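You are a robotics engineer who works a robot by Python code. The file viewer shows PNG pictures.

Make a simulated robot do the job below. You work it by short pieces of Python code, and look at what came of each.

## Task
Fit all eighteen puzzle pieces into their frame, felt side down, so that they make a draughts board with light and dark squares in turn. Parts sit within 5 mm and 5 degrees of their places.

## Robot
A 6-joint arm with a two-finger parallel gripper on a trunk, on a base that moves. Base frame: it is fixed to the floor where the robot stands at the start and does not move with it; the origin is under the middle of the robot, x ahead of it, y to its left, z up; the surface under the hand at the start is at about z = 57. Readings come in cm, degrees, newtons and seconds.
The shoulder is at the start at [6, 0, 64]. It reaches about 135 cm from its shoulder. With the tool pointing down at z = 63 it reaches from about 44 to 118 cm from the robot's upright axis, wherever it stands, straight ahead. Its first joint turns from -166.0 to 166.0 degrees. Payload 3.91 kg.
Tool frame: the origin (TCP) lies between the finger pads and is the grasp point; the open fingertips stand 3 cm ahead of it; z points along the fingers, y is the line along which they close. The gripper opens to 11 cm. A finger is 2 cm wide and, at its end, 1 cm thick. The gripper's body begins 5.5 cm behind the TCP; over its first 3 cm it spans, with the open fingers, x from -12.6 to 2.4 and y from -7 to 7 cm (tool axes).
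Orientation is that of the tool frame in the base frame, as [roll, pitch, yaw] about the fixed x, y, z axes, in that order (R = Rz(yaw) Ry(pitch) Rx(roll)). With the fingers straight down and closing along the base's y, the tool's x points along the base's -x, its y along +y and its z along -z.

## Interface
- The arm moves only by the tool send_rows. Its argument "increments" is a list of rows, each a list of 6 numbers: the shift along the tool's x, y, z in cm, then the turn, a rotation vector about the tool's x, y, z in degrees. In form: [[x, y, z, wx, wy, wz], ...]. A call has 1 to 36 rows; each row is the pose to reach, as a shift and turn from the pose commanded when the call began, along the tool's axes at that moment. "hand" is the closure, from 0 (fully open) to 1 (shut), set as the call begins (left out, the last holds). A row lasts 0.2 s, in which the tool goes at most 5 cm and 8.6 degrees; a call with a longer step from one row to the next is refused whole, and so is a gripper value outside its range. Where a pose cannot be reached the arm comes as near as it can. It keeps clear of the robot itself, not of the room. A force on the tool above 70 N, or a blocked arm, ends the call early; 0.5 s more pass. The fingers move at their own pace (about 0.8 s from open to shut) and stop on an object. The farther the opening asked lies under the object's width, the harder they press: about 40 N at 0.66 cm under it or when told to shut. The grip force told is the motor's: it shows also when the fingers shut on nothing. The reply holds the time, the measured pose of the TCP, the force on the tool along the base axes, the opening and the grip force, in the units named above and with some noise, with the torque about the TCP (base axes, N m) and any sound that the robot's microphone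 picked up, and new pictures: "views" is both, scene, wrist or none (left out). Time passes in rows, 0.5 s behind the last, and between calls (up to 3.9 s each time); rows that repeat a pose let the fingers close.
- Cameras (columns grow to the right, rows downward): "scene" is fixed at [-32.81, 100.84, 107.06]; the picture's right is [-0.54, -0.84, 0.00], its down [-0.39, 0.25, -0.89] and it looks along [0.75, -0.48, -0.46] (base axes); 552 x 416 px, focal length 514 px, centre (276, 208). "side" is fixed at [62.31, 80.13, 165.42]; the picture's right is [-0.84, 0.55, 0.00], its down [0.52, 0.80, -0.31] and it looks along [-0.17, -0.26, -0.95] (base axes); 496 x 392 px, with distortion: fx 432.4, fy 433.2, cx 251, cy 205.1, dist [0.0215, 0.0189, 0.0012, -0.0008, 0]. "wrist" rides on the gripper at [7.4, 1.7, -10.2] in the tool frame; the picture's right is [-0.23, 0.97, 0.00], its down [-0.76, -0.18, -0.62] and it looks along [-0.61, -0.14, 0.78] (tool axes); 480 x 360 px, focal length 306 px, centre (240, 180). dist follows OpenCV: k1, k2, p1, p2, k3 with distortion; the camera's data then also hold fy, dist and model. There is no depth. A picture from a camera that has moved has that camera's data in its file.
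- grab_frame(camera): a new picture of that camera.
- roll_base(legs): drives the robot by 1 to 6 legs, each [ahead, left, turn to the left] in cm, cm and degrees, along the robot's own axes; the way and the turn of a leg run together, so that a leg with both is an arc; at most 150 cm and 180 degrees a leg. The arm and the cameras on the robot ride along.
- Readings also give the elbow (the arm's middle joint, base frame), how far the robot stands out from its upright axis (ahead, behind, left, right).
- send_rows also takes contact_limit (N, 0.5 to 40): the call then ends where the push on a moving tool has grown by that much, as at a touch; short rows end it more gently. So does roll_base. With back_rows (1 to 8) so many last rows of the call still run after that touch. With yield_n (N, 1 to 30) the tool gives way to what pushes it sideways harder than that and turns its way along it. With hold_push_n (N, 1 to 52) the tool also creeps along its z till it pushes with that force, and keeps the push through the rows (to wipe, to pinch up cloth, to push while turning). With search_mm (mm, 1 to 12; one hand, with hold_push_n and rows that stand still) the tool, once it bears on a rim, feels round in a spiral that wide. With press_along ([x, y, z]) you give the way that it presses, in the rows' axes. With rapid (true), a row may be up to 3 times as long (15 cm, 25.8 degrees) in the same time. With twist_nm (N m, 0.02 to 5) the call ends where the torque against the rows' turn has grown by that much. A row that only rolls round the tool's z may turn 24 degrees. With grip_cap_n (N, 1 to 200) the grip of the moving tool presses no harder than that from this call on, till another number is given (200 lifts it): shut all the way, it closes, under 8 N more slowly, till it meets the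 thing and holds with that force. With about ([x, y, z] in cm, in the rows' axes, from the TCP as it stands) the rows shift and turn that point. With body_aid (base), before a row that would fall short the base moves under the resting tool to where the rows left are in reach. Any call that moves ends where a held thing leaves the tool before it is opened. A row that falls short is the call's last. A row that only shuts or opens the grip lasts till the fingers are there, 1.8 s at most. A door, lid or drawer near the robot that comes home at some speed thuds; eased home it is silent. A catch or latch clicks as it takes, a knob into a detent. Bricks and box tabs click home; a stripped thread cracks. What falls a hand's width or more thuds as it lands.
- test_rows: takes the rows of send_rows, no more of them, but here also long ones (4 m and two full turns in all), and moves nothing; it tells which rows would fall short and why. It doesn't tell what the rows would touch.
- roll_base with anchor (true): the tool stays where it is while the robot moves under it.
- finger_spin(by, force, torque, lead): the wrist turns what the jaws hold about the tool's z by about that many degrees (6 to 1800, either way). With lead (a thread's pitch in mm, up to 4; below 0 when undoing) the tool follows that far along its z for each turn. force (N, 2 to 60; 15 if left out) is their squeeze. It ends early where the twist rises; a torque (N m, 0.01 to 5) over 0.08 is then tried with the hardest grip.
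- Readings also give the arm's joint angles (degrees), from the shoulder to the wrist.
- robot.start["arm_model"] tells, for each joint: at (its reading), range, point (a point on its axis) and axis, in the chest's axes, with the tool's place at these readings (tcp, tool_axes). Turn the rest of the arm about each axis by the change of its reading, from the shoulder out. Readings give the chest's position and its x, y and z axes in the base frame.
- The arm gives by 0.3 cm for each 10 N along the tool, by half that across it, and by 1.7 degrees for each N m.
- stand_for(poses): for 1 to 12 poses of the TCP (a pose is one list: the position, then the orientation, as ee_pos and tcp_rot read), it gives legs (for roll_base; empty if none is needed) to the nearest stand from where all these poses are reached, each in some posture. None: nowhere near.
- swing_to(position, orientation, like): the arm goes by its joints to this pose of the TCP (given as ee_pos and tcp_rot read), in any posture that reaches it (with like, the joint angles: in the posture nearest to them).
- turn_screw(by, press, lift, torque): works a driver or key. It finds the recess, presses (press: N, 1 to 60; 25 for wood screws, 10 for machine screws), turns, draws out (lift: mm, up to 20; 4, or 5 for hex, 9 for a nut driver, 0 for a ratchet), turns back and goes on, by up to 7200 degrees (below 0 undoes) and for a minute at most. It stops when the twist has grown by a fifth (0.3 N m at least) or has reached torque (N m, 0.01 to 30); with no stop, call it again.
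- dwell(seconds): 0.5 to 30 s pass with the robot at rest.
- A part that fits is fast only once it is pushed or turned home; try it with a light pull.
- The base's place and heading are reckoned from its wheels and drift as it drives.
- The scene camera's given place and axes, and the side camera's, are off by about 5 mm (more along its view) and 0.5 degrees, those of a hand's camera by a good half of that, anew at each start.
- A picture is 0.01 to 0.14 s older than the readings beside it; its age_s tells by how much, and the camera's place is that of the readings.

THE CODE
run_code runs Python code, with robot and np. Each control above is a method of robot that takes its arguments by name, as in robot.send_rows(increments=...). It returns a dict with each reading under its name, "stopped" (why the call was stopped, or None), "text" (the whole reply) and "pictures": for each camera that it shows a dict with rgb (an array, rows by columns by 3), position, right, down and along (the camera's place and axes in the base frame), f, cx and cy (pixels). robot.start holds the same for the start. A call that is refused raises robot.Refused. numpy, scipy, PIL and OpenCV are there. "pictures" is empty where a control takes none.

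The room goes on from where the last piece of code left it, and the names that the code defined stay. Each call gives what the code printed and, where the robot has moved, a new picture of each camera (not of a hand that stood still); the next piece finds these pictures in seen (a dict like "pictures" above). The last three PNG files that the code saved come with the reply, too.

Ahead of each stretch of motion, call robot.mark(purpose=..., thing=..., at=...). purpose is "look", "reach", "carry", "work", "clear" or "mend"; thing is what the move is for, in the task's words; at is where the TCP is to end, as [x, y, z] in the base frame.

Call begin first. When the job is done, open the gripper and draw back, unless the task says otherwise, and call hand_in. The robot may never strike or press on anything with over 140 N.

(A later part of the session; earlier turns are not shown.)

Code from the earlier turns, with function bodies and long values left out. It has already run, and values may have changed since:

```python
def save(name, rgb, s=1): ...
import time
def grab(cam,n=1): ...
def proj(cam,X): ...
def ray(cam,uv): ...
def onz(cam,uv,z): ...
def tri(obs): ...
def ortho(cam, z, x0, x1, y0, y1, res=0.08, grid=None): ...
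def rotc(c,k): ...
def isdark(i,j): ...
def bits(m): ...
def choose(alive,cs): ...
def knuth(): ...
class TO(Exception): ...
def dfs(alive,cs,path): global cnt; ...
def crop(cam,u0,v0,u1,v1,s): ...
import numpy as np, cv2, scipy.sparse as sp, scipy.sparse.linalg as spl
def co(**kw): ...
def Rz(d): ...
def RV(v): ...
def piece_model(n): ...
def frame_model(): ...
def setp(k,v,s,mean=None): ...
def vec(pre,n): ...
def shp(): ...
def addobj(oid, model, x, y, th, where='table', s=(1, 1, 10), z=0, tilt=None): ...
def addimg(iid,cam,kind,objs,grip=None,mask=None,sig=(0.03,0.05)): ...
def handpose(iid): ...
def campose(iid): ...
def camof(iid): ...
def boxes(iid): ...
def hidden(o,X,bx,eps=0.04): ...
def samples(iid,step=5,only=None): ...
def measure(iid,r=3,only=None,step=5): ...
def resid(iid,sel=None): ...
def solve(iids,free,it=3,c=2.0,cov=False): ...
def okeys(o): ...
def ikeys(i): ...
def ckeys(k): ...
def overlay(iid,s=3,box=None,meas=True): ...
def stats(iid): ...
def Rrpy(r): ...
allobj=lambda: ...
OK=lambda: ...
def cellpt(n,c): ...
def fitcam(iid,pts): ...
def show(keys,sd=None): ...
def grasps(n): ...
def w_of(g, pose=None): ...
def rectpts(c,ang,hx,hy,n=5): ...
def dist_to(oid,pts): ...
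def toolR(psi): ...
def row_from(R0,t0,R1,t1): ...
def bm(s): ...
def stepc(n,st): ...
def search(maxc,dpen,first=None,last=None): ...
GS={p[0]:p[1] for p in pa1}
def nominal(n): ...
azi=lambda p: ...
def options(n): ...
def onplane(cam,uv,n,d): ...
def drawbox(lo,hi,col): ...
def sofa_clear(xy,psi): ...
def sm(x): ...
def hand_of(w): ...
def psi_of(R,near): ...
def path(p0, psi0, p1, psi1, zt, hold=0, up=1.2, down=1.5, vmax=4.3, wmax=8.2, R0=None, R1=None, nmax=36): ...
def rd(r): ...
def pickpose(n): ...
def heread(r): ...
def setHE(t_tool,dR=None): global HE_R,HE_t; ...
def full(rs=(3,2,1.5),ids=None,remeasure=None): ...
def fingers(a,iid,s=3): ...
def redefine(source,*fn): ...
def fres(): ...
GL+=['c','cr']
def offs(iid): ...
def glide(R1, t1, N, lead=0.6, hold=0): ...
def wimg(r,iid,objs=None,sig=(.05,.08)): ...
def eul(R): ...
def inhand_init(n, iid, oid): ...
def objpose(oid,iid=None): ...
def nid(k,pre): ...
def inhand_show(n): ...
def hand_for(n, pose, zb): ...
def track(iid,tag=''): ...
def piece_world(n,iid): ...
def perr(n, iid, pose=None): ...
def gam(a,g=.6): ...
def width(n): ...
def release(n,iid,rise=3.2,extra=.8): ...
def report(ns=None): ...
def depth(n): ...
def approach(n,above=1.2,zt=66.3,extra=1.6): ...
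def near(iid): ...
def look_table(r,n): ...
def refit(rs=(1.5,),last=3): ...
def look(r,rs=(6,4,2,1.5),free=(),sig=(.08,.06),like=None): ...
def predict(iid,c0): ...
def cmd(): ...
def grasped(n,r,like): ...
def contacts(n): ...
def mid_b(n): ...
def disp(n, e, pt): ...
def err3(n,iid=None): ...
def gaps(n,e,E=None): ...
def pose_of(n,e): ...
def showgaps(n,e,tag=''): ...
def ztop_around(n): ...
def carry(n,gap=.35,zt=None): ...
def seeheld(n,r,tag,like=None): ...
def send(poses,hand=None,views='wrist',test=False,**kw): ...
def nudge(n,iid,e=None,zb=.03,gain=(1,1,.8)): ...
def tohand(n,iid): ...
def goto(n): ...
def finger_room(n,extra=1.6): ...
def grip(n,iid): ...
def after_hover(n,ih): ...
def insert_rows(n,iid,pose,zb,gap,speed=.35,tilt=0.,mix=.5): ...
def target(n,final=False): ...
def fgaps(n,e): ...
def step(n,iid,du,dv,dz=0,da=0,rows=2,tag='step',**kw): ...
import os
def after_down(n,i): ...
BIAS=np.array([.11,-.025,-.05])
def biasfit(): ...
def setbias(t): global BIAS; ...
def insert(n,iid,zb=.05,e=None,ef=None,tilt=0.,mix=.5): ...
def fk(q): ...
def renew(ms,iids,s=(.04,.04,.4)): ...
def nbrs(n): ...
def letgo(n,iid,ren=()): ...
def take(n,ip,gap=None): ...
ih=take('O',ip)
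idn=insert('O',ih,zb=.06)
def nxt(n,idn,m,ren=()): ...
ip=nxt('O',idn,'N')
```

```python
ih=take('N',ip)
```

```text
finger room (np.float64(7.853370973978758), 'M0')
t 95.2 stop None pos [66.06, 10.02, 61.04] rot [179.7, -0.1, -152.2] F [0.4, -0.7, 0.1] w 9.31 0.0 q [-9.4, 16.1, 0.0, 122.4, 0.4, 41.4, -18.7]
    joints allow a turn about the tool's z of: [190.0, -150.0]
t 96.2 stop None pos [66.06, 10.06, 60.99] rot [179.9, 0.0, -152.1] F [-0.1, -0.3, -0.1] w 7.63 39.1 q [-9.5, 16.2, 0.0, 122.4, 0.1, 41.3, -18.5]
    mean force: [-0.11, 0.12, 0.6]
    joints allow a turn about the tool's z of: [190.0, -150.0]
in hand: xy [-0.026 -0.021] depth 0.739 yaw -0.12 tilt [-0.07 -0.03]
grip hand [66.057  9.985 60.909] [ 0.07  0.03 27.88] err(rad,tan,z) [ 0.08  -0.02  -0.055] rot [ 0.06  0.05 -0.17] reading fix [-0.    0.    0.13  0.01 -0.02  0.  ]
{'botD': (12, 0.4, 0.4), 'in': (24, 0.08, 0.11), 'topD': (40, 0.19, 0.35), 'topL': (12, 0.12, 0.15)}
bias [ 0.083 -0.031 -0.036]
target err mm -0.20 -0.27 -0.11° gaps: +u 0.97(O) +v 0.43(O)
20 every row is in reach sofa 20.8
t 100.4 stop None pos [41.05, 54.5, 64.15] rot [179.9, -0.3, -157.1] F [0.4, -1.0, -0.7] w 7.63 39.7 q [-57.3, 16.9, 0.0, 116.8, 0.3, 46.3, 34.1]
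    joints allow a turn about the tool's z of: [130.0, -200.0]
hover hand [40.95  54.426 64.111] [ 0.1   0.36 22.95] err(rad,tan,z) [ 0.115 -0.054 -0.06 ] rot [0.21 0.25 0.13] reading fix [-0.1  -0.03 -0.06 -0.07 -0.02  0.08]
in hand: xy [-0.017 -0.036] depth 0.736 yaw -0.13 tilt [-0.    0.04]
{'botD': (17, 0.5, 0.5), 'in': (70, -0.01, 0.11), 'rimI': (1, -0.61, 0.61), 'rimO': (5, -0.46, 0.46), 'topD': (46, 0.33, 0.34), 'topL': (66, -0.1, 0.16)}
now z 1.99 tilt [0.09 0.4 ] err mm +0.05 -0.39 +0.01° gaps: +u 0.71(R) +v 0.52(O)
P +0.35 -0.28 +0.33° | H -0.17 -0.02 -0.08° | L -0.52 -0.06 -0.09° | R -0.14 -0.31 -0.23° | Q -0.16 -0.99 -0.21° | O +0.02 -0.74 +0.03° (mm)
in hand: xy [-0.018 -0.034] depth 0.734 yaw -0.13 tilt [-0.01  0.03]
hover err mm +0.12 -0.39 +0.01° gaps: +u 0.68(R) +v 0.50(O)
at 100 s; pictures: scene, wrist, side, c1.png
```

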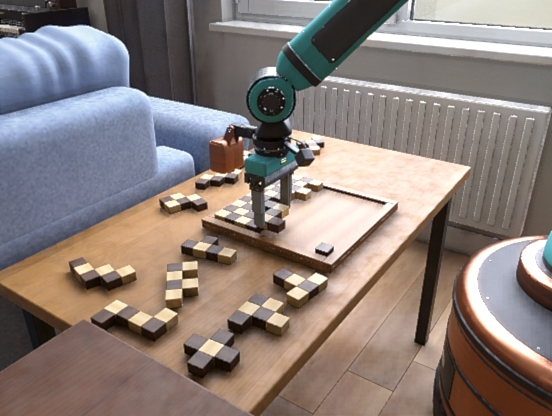

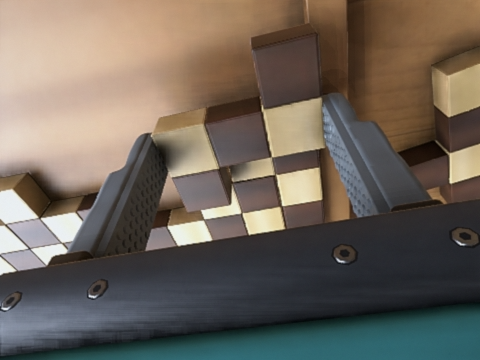

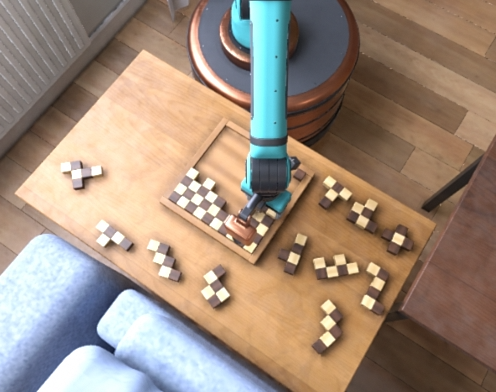

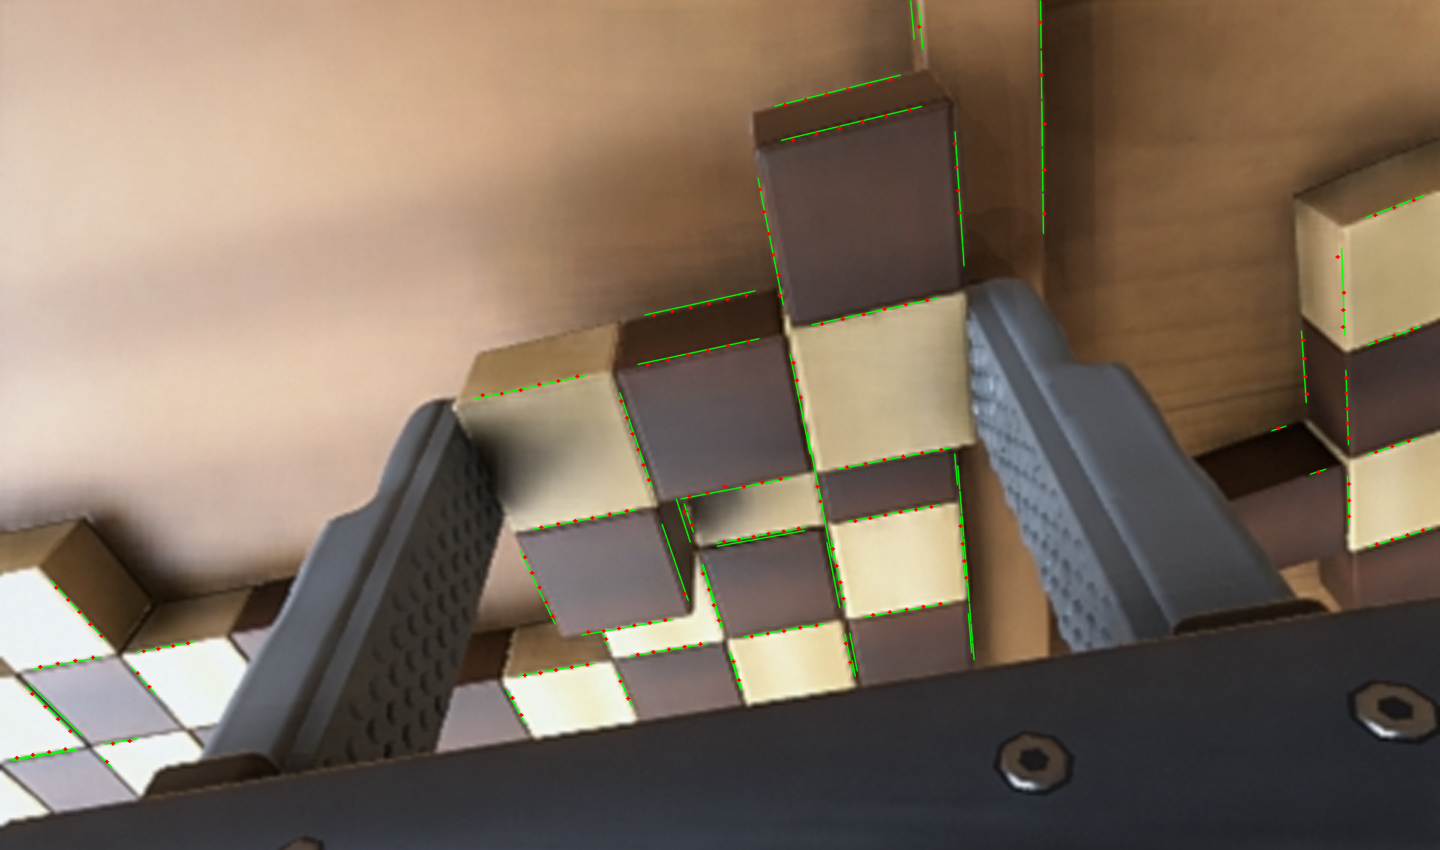

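```python
idn=insert('N',ih,zb=.06,e=(-.015,-.065,-.05),ef=(.03,.03,0)); renew(['O'],[idn]); after_down('N',idn)
```

```text
entry err mm -0.15 -0.65 -0.05° gaps: +u 0.99(R) +v 0.78(O)
final err mm +0.30 +0.30 +0.00° gaps: +u 0.50(R) +v -0.18(O)
correction [-0.002 -0.027 -1.941] [ 0. -0. -0.]
t 102.4 stop None pos [41.01, 54.42, 62.07] rot [179.9, -0.3, -157.1] F [-0.3, -0.2, -0.5] w 7.63 39.9 q [-57.2, 18.2, 0.0, 117.5, 0.3, 44.3, 34.1]
    joints allow a turn about the tool's z of: [130.0, -200.0]
down hand [40.982 54.444 62.154] [ 0.09  0.31 22.9 ] err(rad,tan,z) [ 0.06  -0.091 -0.077] rot [0.17 0.22 0.08] reading fix [0.03 0.09 0.01 0.   0.01 0.07]
in hand: xy [-0.016 -0.027] depth 0.737 yaw -0.10 tilt [-0.03  0.  ]
{'botD': (14, 0.33, 0.33), 'in': (41, 0.05, 0.12), 'rimI': (4, -0.0, 0.34), 'rimO': (5, 0.18, 0.27), 'topD': (29, 0.18, 0.28), 'topL': (61, -0.02, 0.15)}
now z 0.04 tilt [0.06 0.32] err mm +0.43 -0.27 -0.00° gaps: +u 0.37(R) +v 0.39(O)
P +0.34 -0.28 +0.33° | H -0.19 -0.02 -0.08° | L -0.52 -0.06 -0.09° | R -0.11 -0.32 -0.22° | Q -0.15 -1.00 -0.21° | O +0.00 -0.54 +0.07° (mm)
down z 0.03 err mm +0.43 -0.19 -0.01° gaps: +u 0.39(R) +v 0.49(O)
room left {'I': 0.69, 'E': 0.69}
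at 102 s; pictures: scene, wrist, side, c1.png
```

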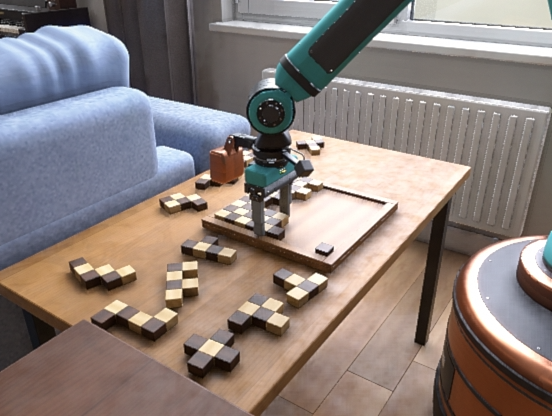

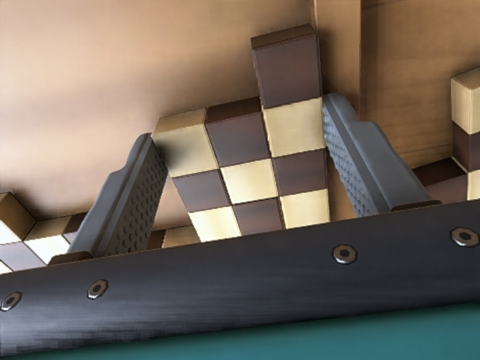

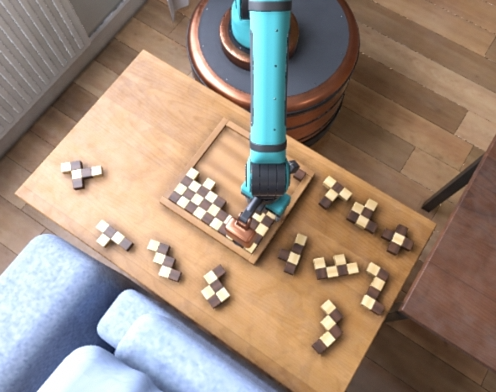

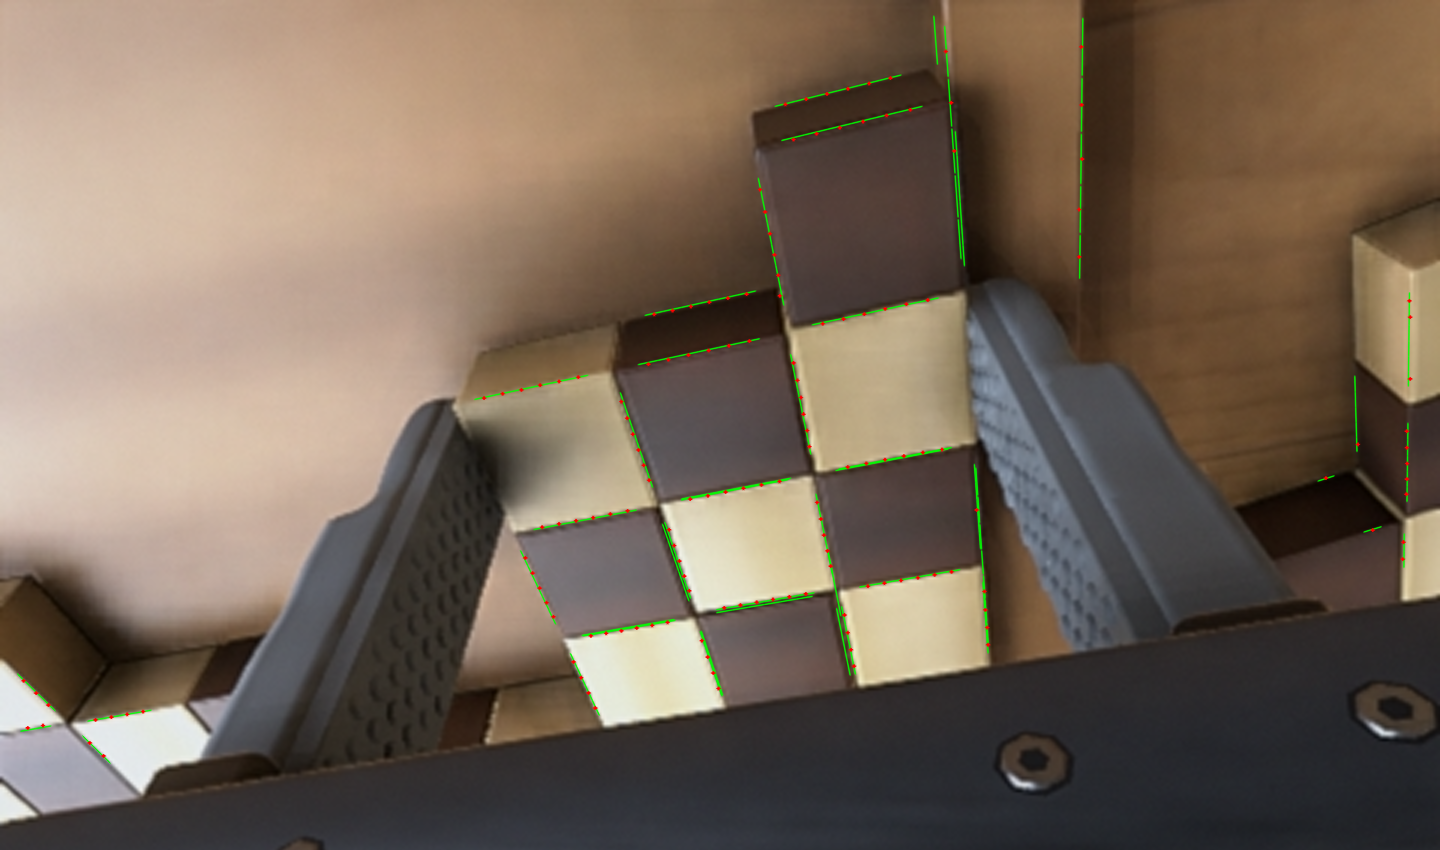

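```python
ip=nxt('N',idn,'I')
```

```text
t 105.0 stop None pos [41.01, 54.47, 65.28] rot [180.0, -0.4, -157.1] F [1.0, 0.6, 0.1] w 8.52 0.0 q [-57.2, 16.3, 0.0, 116.1, 0.3, 47.6, 34.1]
    joints allow a turn about the tool's z of: [130.0, -200.0]
up hand [41.031 54.521 65.304] [ 0.08  0.46 22.96] err(rad,tan,z) [ 0.151 -0.091 -0.126] rot [0.25 0.34 0.14] reading fix [ 0.08  0.04  0.01 -0.02 -0.02  0.05]
{'botD': (17, 0.47, 0.47), 'in': (87, -0.01, 0.12), 'rimO': (10, -0.21, 0.21), 'topD': (28, 0.35, 0.4), 'topL': (111, -0.07, 0.13)}
P +0.34 -0.29 +0.33° | H -0.19 -0.02 -0.08° | L -0.51 -0.06 -0.09° | R -0.06 -0.31 -0.20° | Q -0.12 -1.00 -0.20° | O +0.02 -0.55 +0.09° | N +0.58 -0.09 +0.04° (mm)
18 every row is in reach sofa 3.8
t 108.9 stop None pos [63.07, 64.43, 62.71] rot [-179.7, -0.2, 93.7] F [-0.4, 1.0, -0.7] w 6.7 0.1 q [-48.4, 34.6, 0.0, 89.0, 0.3, 56.3, 134.5]
    joints allow a turn about the tool's z of: [30.0, -300.0]
{'botD': (1, -0.45, 0.45), 'in': (43, 0.13, 0.2), 'rimI': (7, -0.08, 0.28), 'rimO': (6, -0.2, 0.2), 'rimOb': (4, 0.86, 0.86), 'topD': (24, 0.15, 0.23), 'topL': (49, -0.06, 0.12)}
pre hand [63.082 64.376 62.789] [ -0.29   0.1  -86.24] err(rad,tan,z) [ 0.115 -0.09  -0.054] rot [0.28 0.14 0.  ] reading fix [ 0.05  0.04 -0.01 -0.01  0.01  0.02]
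moved [-0.01 -0.   -0.07]
(np.float64(5.7922267295864875), 'J0')
at 109 s; pictures: scene, wrist, side, c1.png
```

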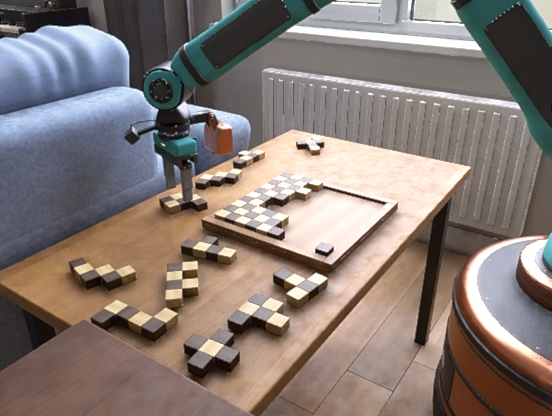

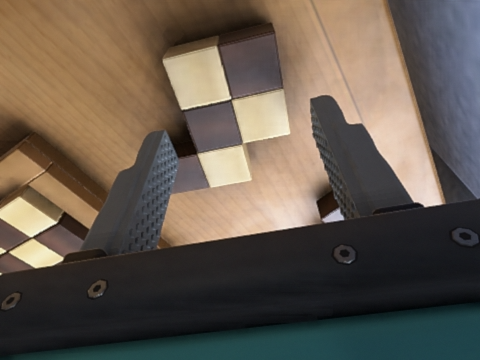

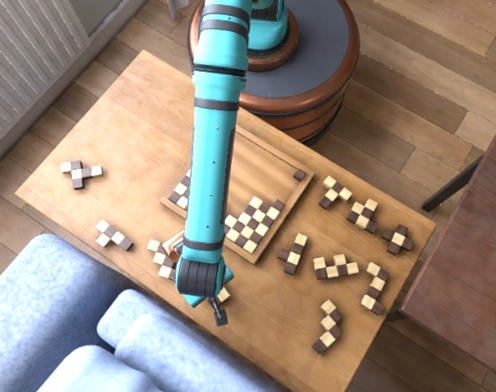

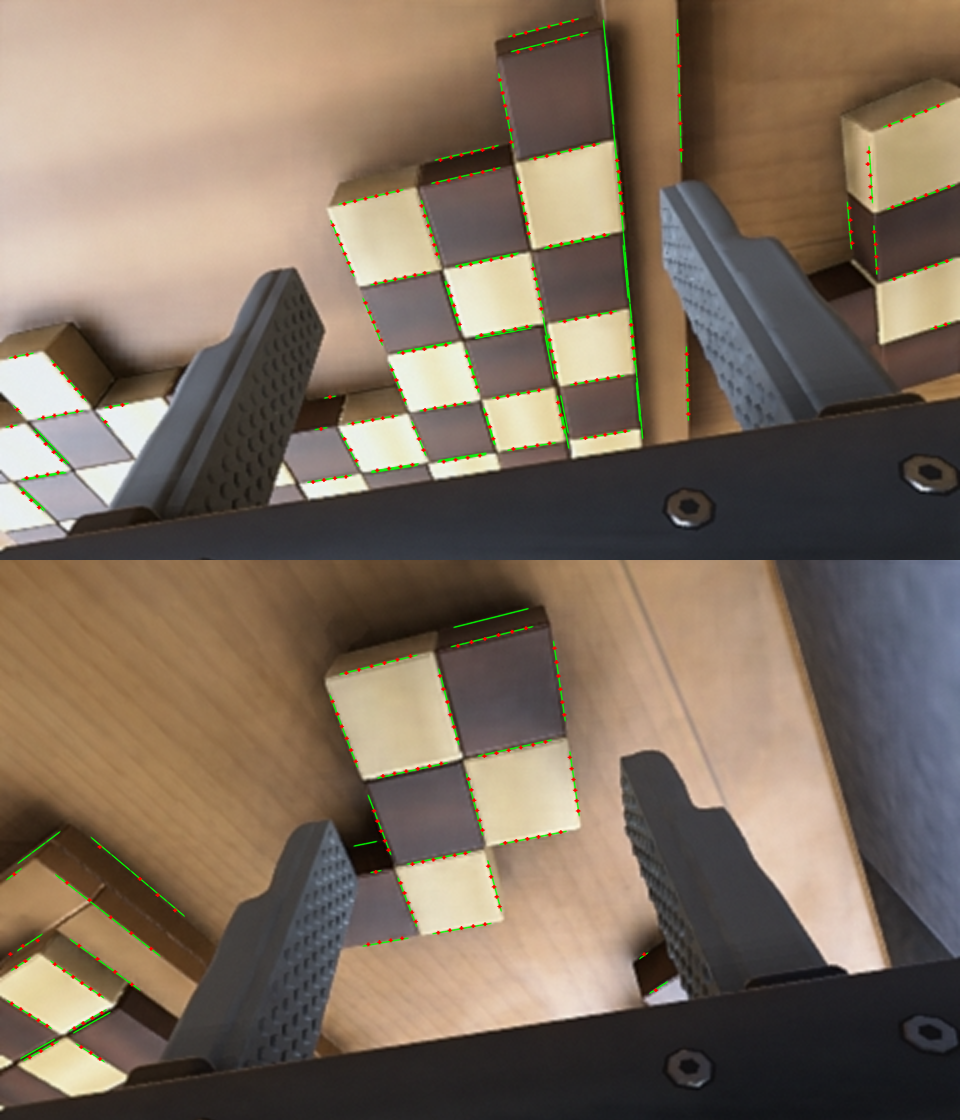

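```python
t_=time.time(); ih=take('I',ip); print(time.time()-t_)
```

```text
finger room (np.float64(5.7922267295864875), 'J0')
t 110.0 stop None pos [63.03, 64.38, 60.86] rot [-179.7, -0.2, 93.8] F [0.1, 0.5, -0.5] w 6.7 0.0 q [-48.4, 35.4, 0.0, 89.7, 0.3, 54.7, 134.5]
    joints allow a turn about the tool's z of: [30.0, -300.0]
t 111.0 stop None pos [62.98, 64.4, 60.88] rot [179.9, 0.1, 93.7] F [0.8, -0.9, 1.9] w 5.03 39.8 q [-48.6, 35.4, 0.0, 89.7, -0.2, 54.7, 135.0]
    mean force: [0.19, 0.04, 0.17]
    joints allow a turn about the tool's z of: [30.0, -300.0]
in hand: xy [-0.034 -0.004] depth 0.714 yaw 0.07 tilt [-0.06  0.18]
grip hand [62.9   64.344 60.932] [  0.06  -0.18 -86.27] err(rad,tan,z) [ 0.089 -0.032 -0.027] rot [-0.17  0.08  0.04] reading fix [-0.01  0.05 -0.01  0.    0.01 -0.  ]
{'in': (35, 0.25, 0.25), 'rimI': (6, -0.2, 0.2), 'rimO': (6, -0.09, 0.09), 'rimOb': (4, 0.8, 0.8), 'topD': (16, 0.13, 0.13), 'topL': (37, 0.01, 0.08)}
bias [ 0.085 -0.051 -0.053]
target err mm +0.12 -0.05 +0.01° gaps: +u 1.32(N) +v 0.82(N)
21 every row is in reach sofa 3.9
t 115.4 stop None pos [35.65, 53.58, 64.05] rot [179.9, 0.0, -157.5] F [0.1, -0.3, 0.3] w 5.03 39.5 q [-61.1, 14.2, 0.0, 120.9, 0.0, 44.6, 38.5]
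    joints allow a turn about the tool's z of: [130.0, -210.0]
hover hand [35.676 53.597 64.117] [ 0.14 -0.04 22.58] err(rad,tan,z) [ 0.101 -0.084 -0.086] rot [ 0.15  0.05 -0.17] reading fix [ 0.02  0.08 -0.04  0.   -0.    0.04]
in hand: xy [-0.039 -0.022] depth 0.717 yaw -0.01 tilt [-0.01  0.13]
{'botD': (9, 0.95, 0.95), 'in': (59, 0.02, 0.1), 'rimO': (6, -0.48, 0.48), 'topD': (20, -0.09, 0.49), 'topL': (64, -0.07, 0.09)}
now z 1.98 tilt [0.14 0.09] err mm +0.28 -0.32 -0.23° gaps: +u 1.01(N) +v 1.15(N)
P +0.36 -0.30 +0.34° | H -0.17 -0.02 -0.08° | L -0.49 -0.05 -0.09° | R -0.05 -0.30 -0.19° | Q -0.10 -0.98 -0.21° | O +0.02 -0.59 +0.01° | N +0.57 -0.09 +0.02° (mm)
in hand: xy [-0.038 -0.019] depth 0.715 yaw -0.00 tilt [-0.01  0.14]
hover err mm +0.29 -0.33 -0.24° gaps: +u 1.01(N) +v 1.15(N)
11.883252382278442
at 115 s; pictures: scene, wrist, side, c1.png
```

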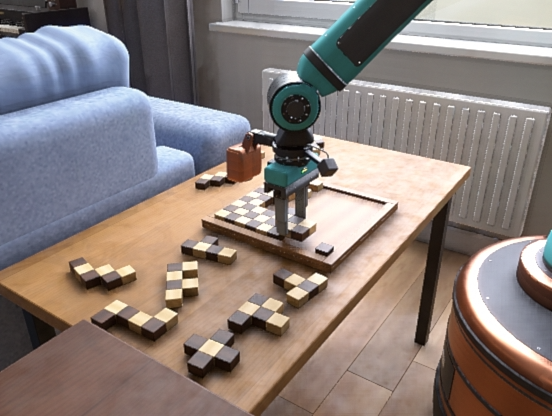

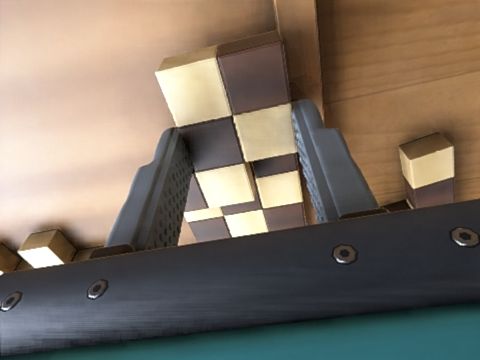

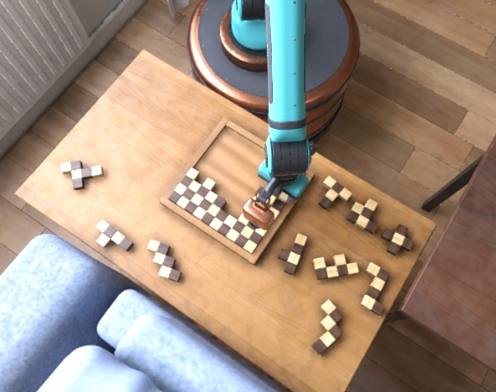

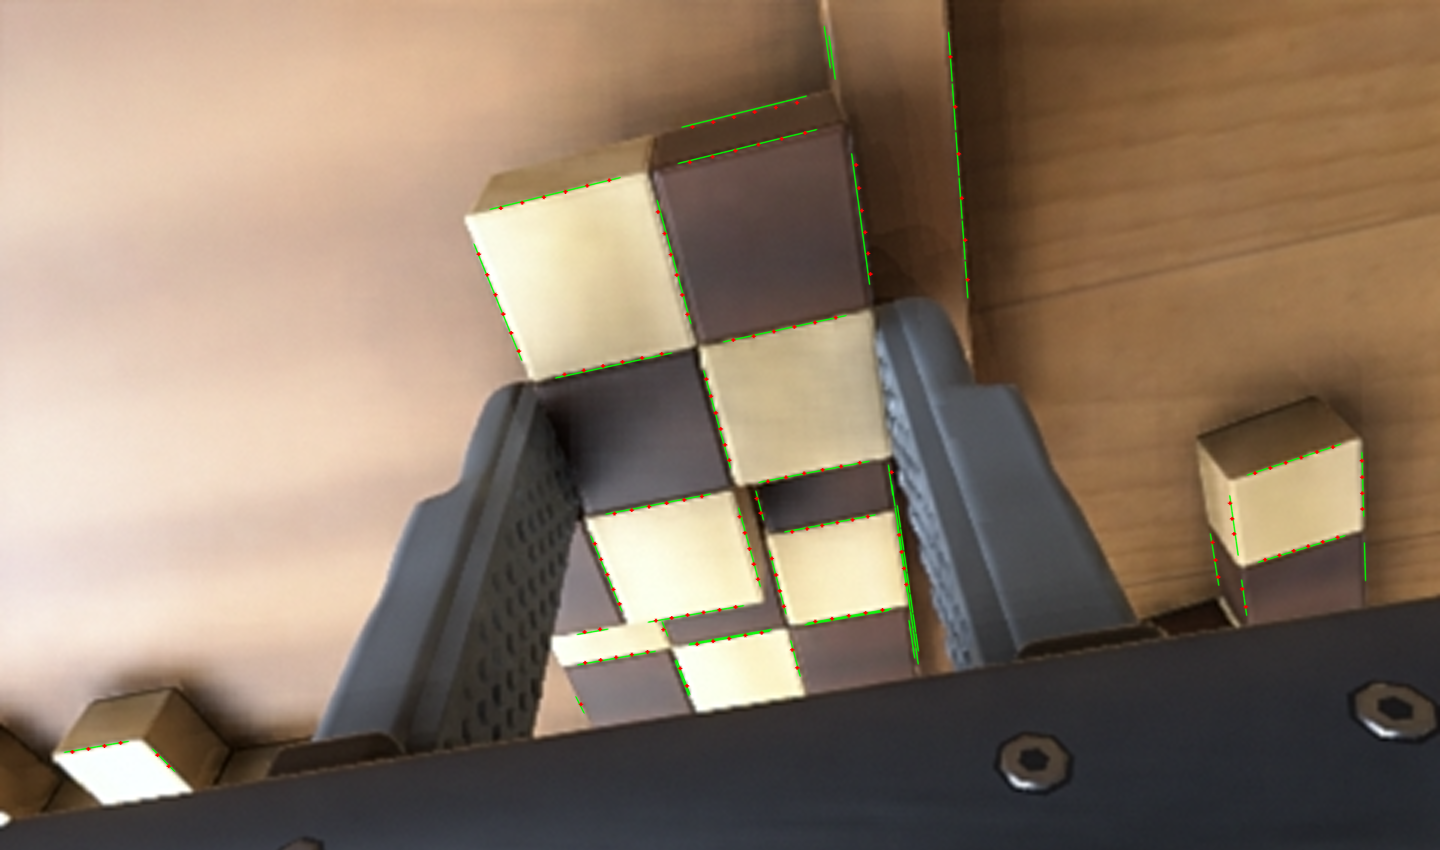

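```python
idn=insert('I',ih,zb=.06,e=(.025,-.015,0),ef=(.05,.02,0)); after_down('I',idn)
```

```text
entry err mm +0.25 -0.15 +0.00° gaps: +u 1.19(N) +v 0.92(N)
final err mm +0.50 +0.20 +0.00° gaps: +u 0.94(N) +v 0.57(N)
correction [ 0.01   0.007 -1.937] [-0.  -0.   0.1]
t 117.7 stop None pos [35.77, 53.56, 62.16] rot [179.9, 0.0, -157.5] F [0.4, 0.1, -0.3] w 5.03 39.3 q [-61.0, 15.6, 0.0, 121.5, 0.0, 42.6, 38.5]
    joints allow a turn about the tool's z of: [130.0, -210.0]
down hand [35.764 53.642 62.161] [ 0.18  0.02 22.58] err(rad,tan,z) [ 0.126 -0.137 -0.104] rot [ 0.21  0.08 -0.27] reading fix [ 0.03 -0.07  0.03  0.    0.   -0.  ]
in hand: xy [-0.038 -0.02 ] depth 0.712 yaw 0.06 tilt [-0.02  0.12]
{'botD': (7, 0.36, 0.36), 'in': (49, 0.03, 0.08), 'rimO': (6, 0.03, 0.16), 'topD': (6, 0.31, 0.31), 'topL': (47, -0.01, 0.11)}
now z 0.02 tilt [0.16 0.14] err mm +1.24 -0.18 -0.17° gaps: +u 0.09(N) +v 0.99(N)
P +0.35 -0.29 +0.33° | H -0.18 -0.01 -0.08° | L -0.50 -0.05 -0.09° | R -0.05 -0.30 -0.19° | Q -0.11 -0.98 -0.22° | O +0.01 -0.59 +0.01° | N +0.57 -0.07 +0.03° (mm)
down z 0.02 err mm +1.29 -0.16 -0.20° gaps: +u 0.01(N) +v 1.00(N)
room left {'M': 0.67, 'B': 0.76, 'E': 0.58}
at 118 s; pictures: scene, wrist, side, c1.png
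```

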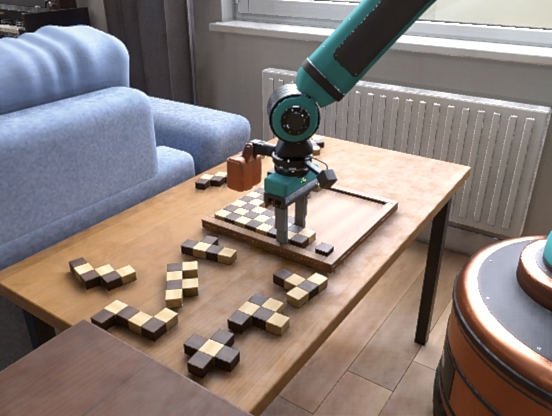

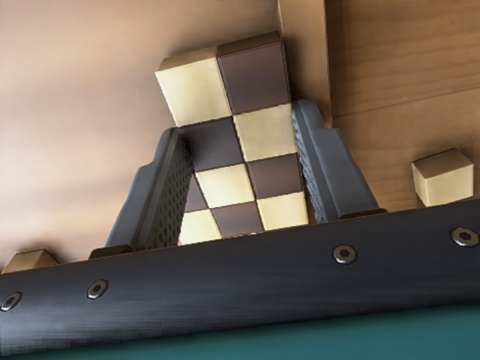

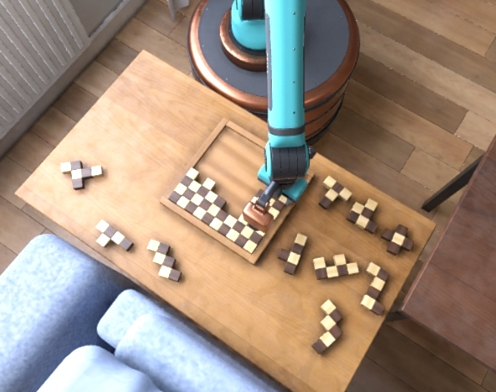

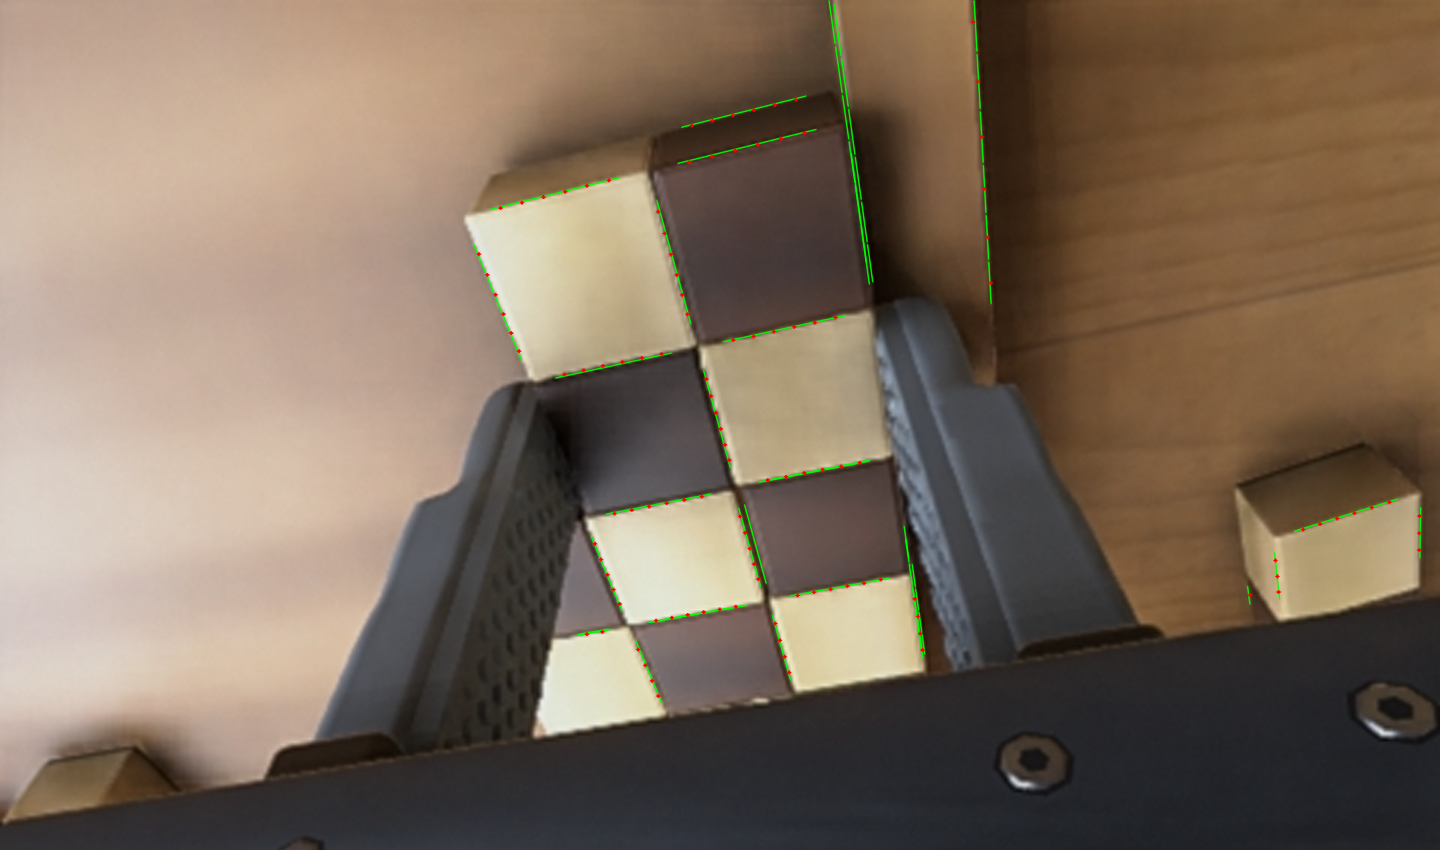

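```python
ip=nxt('I',idn,'B',ren=['N'])
```

```text
t 119.8 stop None pos [35.54, 53.79, 65.25] rot [180.0, 0.0, -157.1] F [-0.2, -0.7, 0.1] w 5.93 0.0 q [-61.1, 13.4, 0.0, 120.3, 0.0, 46.0, 38.1]
    joints allow a turn about the tool's z of: [130.0, -210.0]
up hand [35.651 53.666 65.33 ] [ 0.07 -0.03 23.01] err(rad,tan,z) [ 0.092 -0.026 -0.135] rot [0.1  0.11 0.16] reading fix [-0.02 -0.04  0.01  0.02  0.01  0.  ]
{'botD': (8, 0.41, 0.41), 'in': (68, -0.04, 0.11), 'rimO': (6, 0.0, 0.02), 'topD': (17, 0.4, 0.4), 'topL': (83, -0.04, 0.09)}
P +0.36 -0.30 +0.33° | H -0.17 -0.02 -0.08° | L -0.49 -0.05 -0.09° | R -0.04 -0.29 -0.19° | Q -0.10 -0.98 -0.22° | O +0.02 -0.57 +0.01° | N +0.61 +0.01 +0.11° | I +1.26 -0.10 -0.13° (mm)
16 every row is in reach sofa 27.2
t 123.3 stop None pos [19.36, 69.81, 62.77] rot [179.9, -0.2, -64.6] F [0.0, 1.2, -0.7] w 9.32 0.1 q [-79.2, 22.8, 0.0, 109.4, -0.1, 48.0, -36.1]
    joints allow a turn about the tool's z of: [200.0, -130.0]
{'botD': (20, 0.4, 0.41), 'in': (39, 0.01, 0.12), 'topD': (43, 0.4, 0.42), 'topL': (53, -0.12, 0.16)}
pre hand [19.339 69.827 62.828] [  0.18   0.33 115.45] err(rad,tan,z) [ 0.024 -0.048 -0.016] rot [-0.05  0.38  0.11] reading fix [ 0.04 -0.04  0.05  0.    0.   -0.01]
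moved [-0.04  0.01  0.24]
(np.float64(5.021507874849871), 'C0')
at 123 s; pictures: scene, wrist, side, c1.png
```

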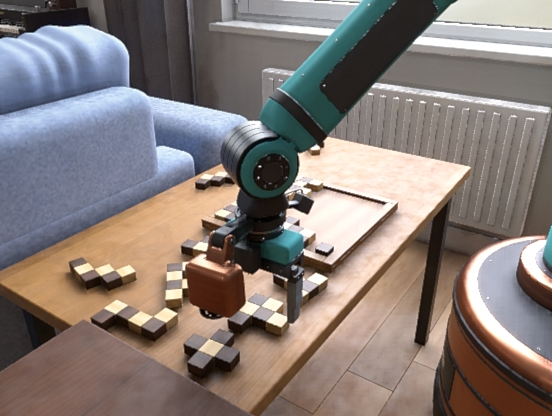

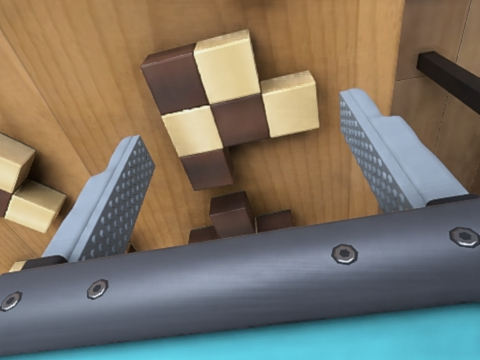

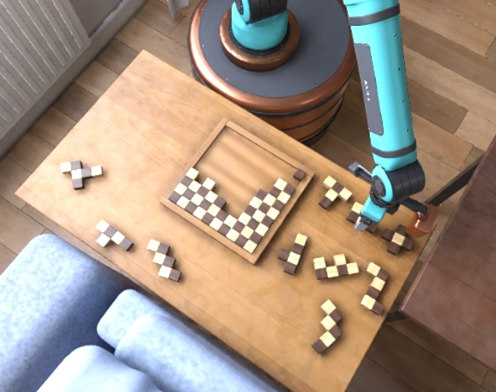

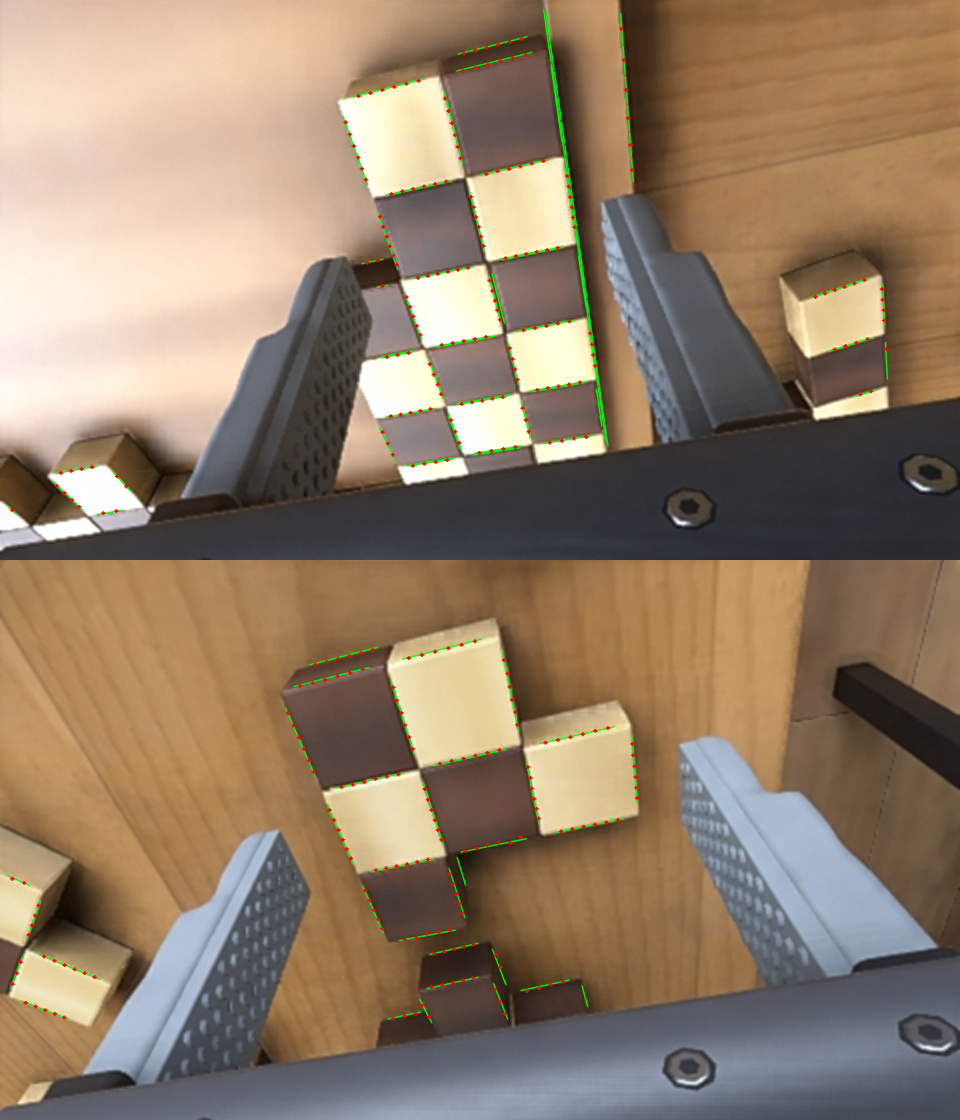

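```python
ih=take('B',ip); show(GL)
```

```text
finger room (np.float64(5.021507874849871), 'C0')
t 124.4 stop None pos [19.3, 69.88, 60.84] rot [179.7, -0.2, -64.7] F [0.2, -0.1, -0.1] w 9.32 0.0 q [-79.3, 23.8, 0.0, 110.0, -0.1, 46.2, -36.0]
    joints allow a turn about the tool's z of: [200.0, -130.0]
t 125.7 stop None pos [19.29, 69.92, 60.79] rot [180.0, -0.1, -64.7] F [-0.5, 0.0, -0.1] w 7.61 39.6 q [-79.3, 23.8, 0.0, 110.1, -0.2, 45.9, -35.8]
    mean force: [-0.12, 0.02, -0.12]
    joints allow a turn about the tool's z of: [200.0, -130.0]
in hand: xy [ 0.056 -0.013] depth 0.675 yaw 0.20 tilt [-0.  -0.1]
grip hand [19.185 69.838 60.967] [  0.     0.1  115.24] err(rad,tan,z) [0.076 0.02  0.025] rot [-0.06  0.08 -0.28] reading fix [ 0.06 -0.09  0.09 -0.   -0.01 -0.01]
{'botD': (11, 0.57, 0.58), 'in': (36, 0.09, 0.13), 'topD': (36, 0.31, 0.37), 'topL': (35, -0.04, 0.16)}
bias [ 0.078 -0.066 -0.063]
target err mm +0.13 -0.09 -0.05° gaps: +u 1.99(I) -u 1.03(#) +v 0.94(I)
19 every row is in reach sofa 32.4
t 129.7 stop None pos [31.33, 50.39, 64.06] rot [-180.0, -0.3, -157.3] F [-0.5, -0.8, -0.8] w 7.61 39.3 q [-63.3, 10.4, 0.0, 126.2, 0.1, 43.6, 40.6]
    joints allow a turn about the tool's z of: [130.0, -210.0]
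hover hand [31.311 50.38  64.247] [-0.1   0.43 22.66] err(rad,tan,z) [ 0.108 -0.09   0.003] rot [0.14 0.31 0.11] reading fix [ 0.08 -0.03  0.06 -0.02 -0.01  0.06]
in hand: xy [ 0.072 -0.022] depth 0.677 yaw 0.23 tilt [ 0.06 -0.12]
{'botD': (13, 0.27, 0.27), 'in': (60, 0.0, 0.14), 'rimI': (24, 0.33, 0.35), 'rimO': (16, 0.79, 0.8), 'rimOb': (10, 0.15, 0.15), 'topD': (69, 0.13, 0.28), 'topL': (37, -0.13, 0.17)}
now z 2.08 tilt [-0.04  0.31] err mm +0.47 -0.23 +0.08° gaps: +u 1.64(I) -u 1.29(#) +v 0.98(I)
P +0.37 -0.29 +0.34° | H -0.17 -0.02 -0.07° | L -0.50 -0.05 -0.08° | R -0.06 -0.30 -0.19° | Q -0.12 -0.98 -0.22° | O -0.00 -0.59 +0.02° | N +0.58 -0.05 +0.12° | I +1.22 -0.18 -0.12° (mm)
in hand: xy [ 0.07  -0.022] depth 0.676 yaw 0.23 tilt [ 0.06 -0.12]
hover err mm +0.43 -0.19 +0.08° gaps: +u 1.64(I) -u 1.26(#) +v 0.87(I)
p=2.601, g=0.045, h=1.659, a=13.068, w=1.701, hr=2.033, hf=1.205, fx0=-12.921, fx1=-10.471, fy0=10.487, fy1=12.990, fh=2.849, zt=56.978, xf=0.954, dyf=0.067, dzf=-0.039, c=0.005, cr=0.092
at 130 s; pictures: scene, wrist, side, c1.png
```

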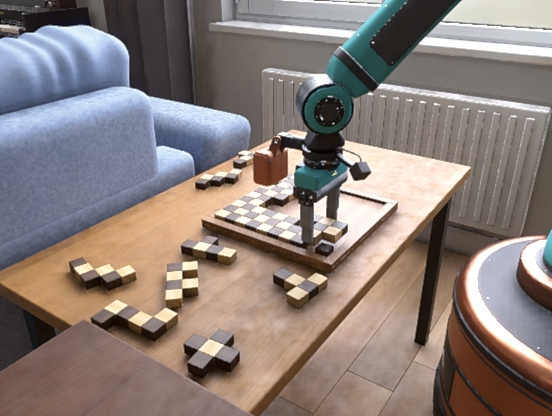

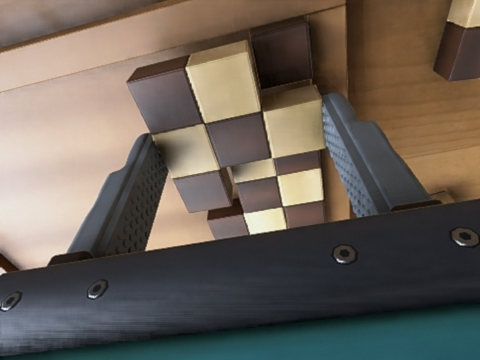

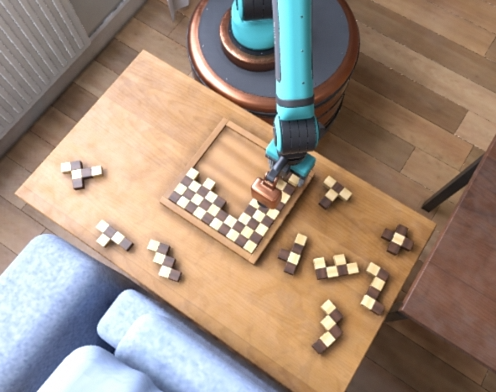

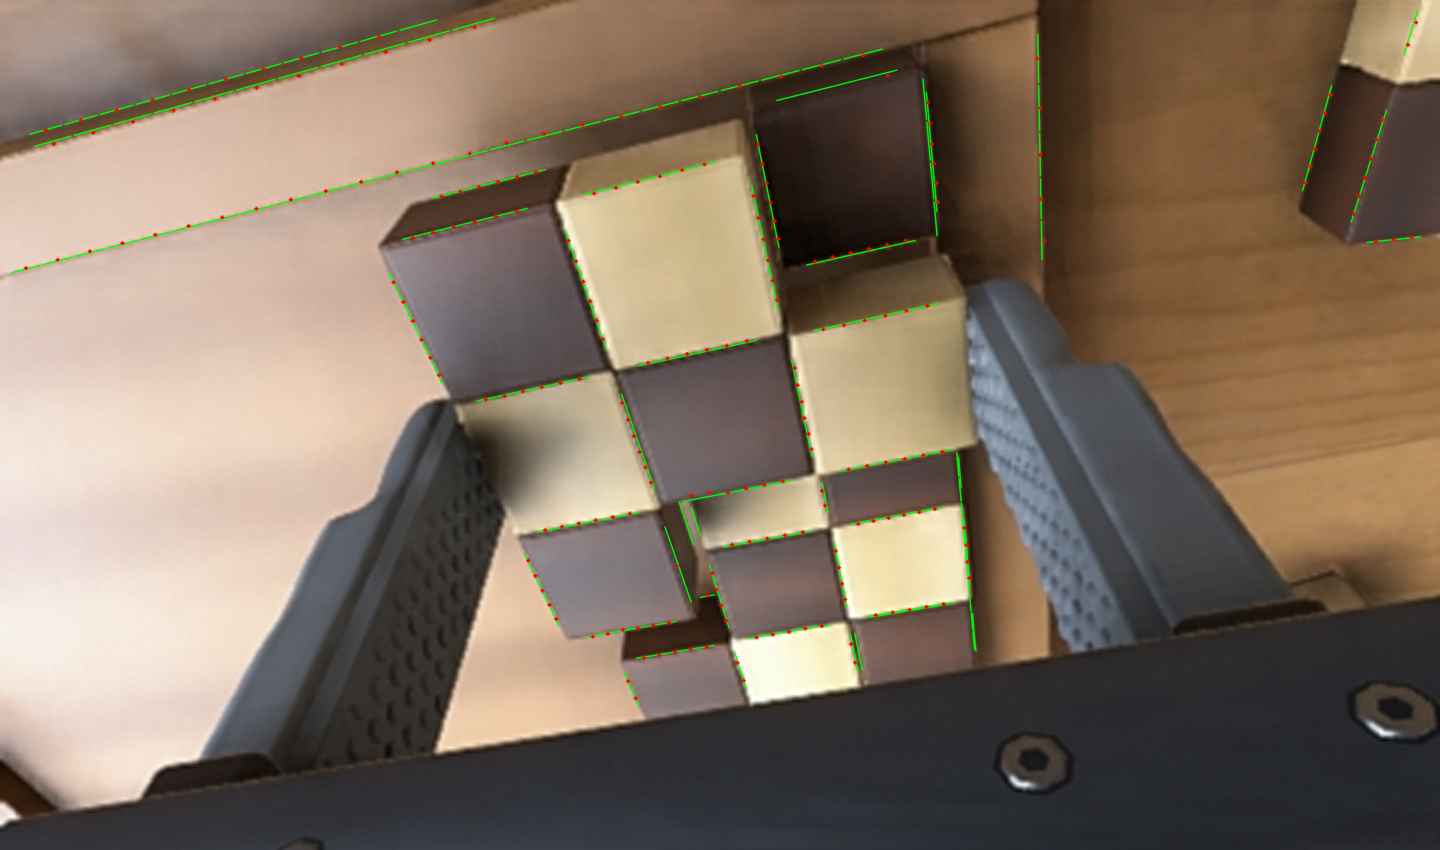

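```python
idn=insert('B',ih,zb=.06,e=(.03,-.01,0),ef=(0,.025,0)); after_down('B',idn)
```

```text
entry err mm +0.30 -0.10 +0.00° gaps: +u 1.77(I) -u 1.19(#) +v 0.84(I)
final err mm +0.00 +0.25 +0.00° gaps: +u 2.07(I) -u 0.89(#) +v 0.49(I)
correction [ 0.005  0.015 -1.989] [ 0.   -0.   -0.04]
t 131.7 stop None pos [31.32, 50.46, 62.26] rot [-180.0, -0.3, -157.3] F [0.4, 0.8, 0.8] w 7.61 39.2 q [-63.4, 11.9, 0.0, 127.0, 0.1, 41.2, 40.6]
    joints allow a turn about the tool's z of: [130.0, -210.0]
down hand [31.249 50.413 62.216] [-0.07  0.31 22.67] err(rad,tan,z) [ 0.085 -0.07  -0.039] rot [0.08 0.2  0.17] reading fix [ 0.02  0.05  0.02 -0.03 -0.    0.02]
in hand: xy [ 0.068 -0.022] depth 0.680 yaw 0.20 tilt [ 0.07 -0.16]
{'botD': (11, 0.31, 0.32), 'in': (56, 0.01, 0.06), 'rimI': (22, 0.51, 0.51), 'rimO': (16, 0.44, 0.46), 'rimOb': (9, -0.06, 0.06), 'topD': (39, 0.12, 0.16), 'topL': (38, -0.17, 0.17)}
now z 0.06 tilt [0.   0.15] err mm +0.11 +0.26 +0.09° gaps: +u 1.95(I) -u 0.93(#) +v 0.42(I)
P +0.37 -0.29 +0.35° | H -0.17 -0.02 -0.06° | L -0.50 -0.05 -0.08° | R -0.07 -0.30 -0.18° | Q -0.14 -0.98 -0.21° | O -0.03 -0.60 +0.03° | N +0.55 -0.07 +0.12° | I +1.18 -0.20 -0.11° (mm)
down z 0.05 err mm +0.13 +0.23 +0.12° gaps: +u 1.90(I) -u 0.92(#) +v 0.39(I)
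room left {'C': 1.05, 'M': 0.69}
at 132 s; pictures: scene, wrist, side, c1.png
```

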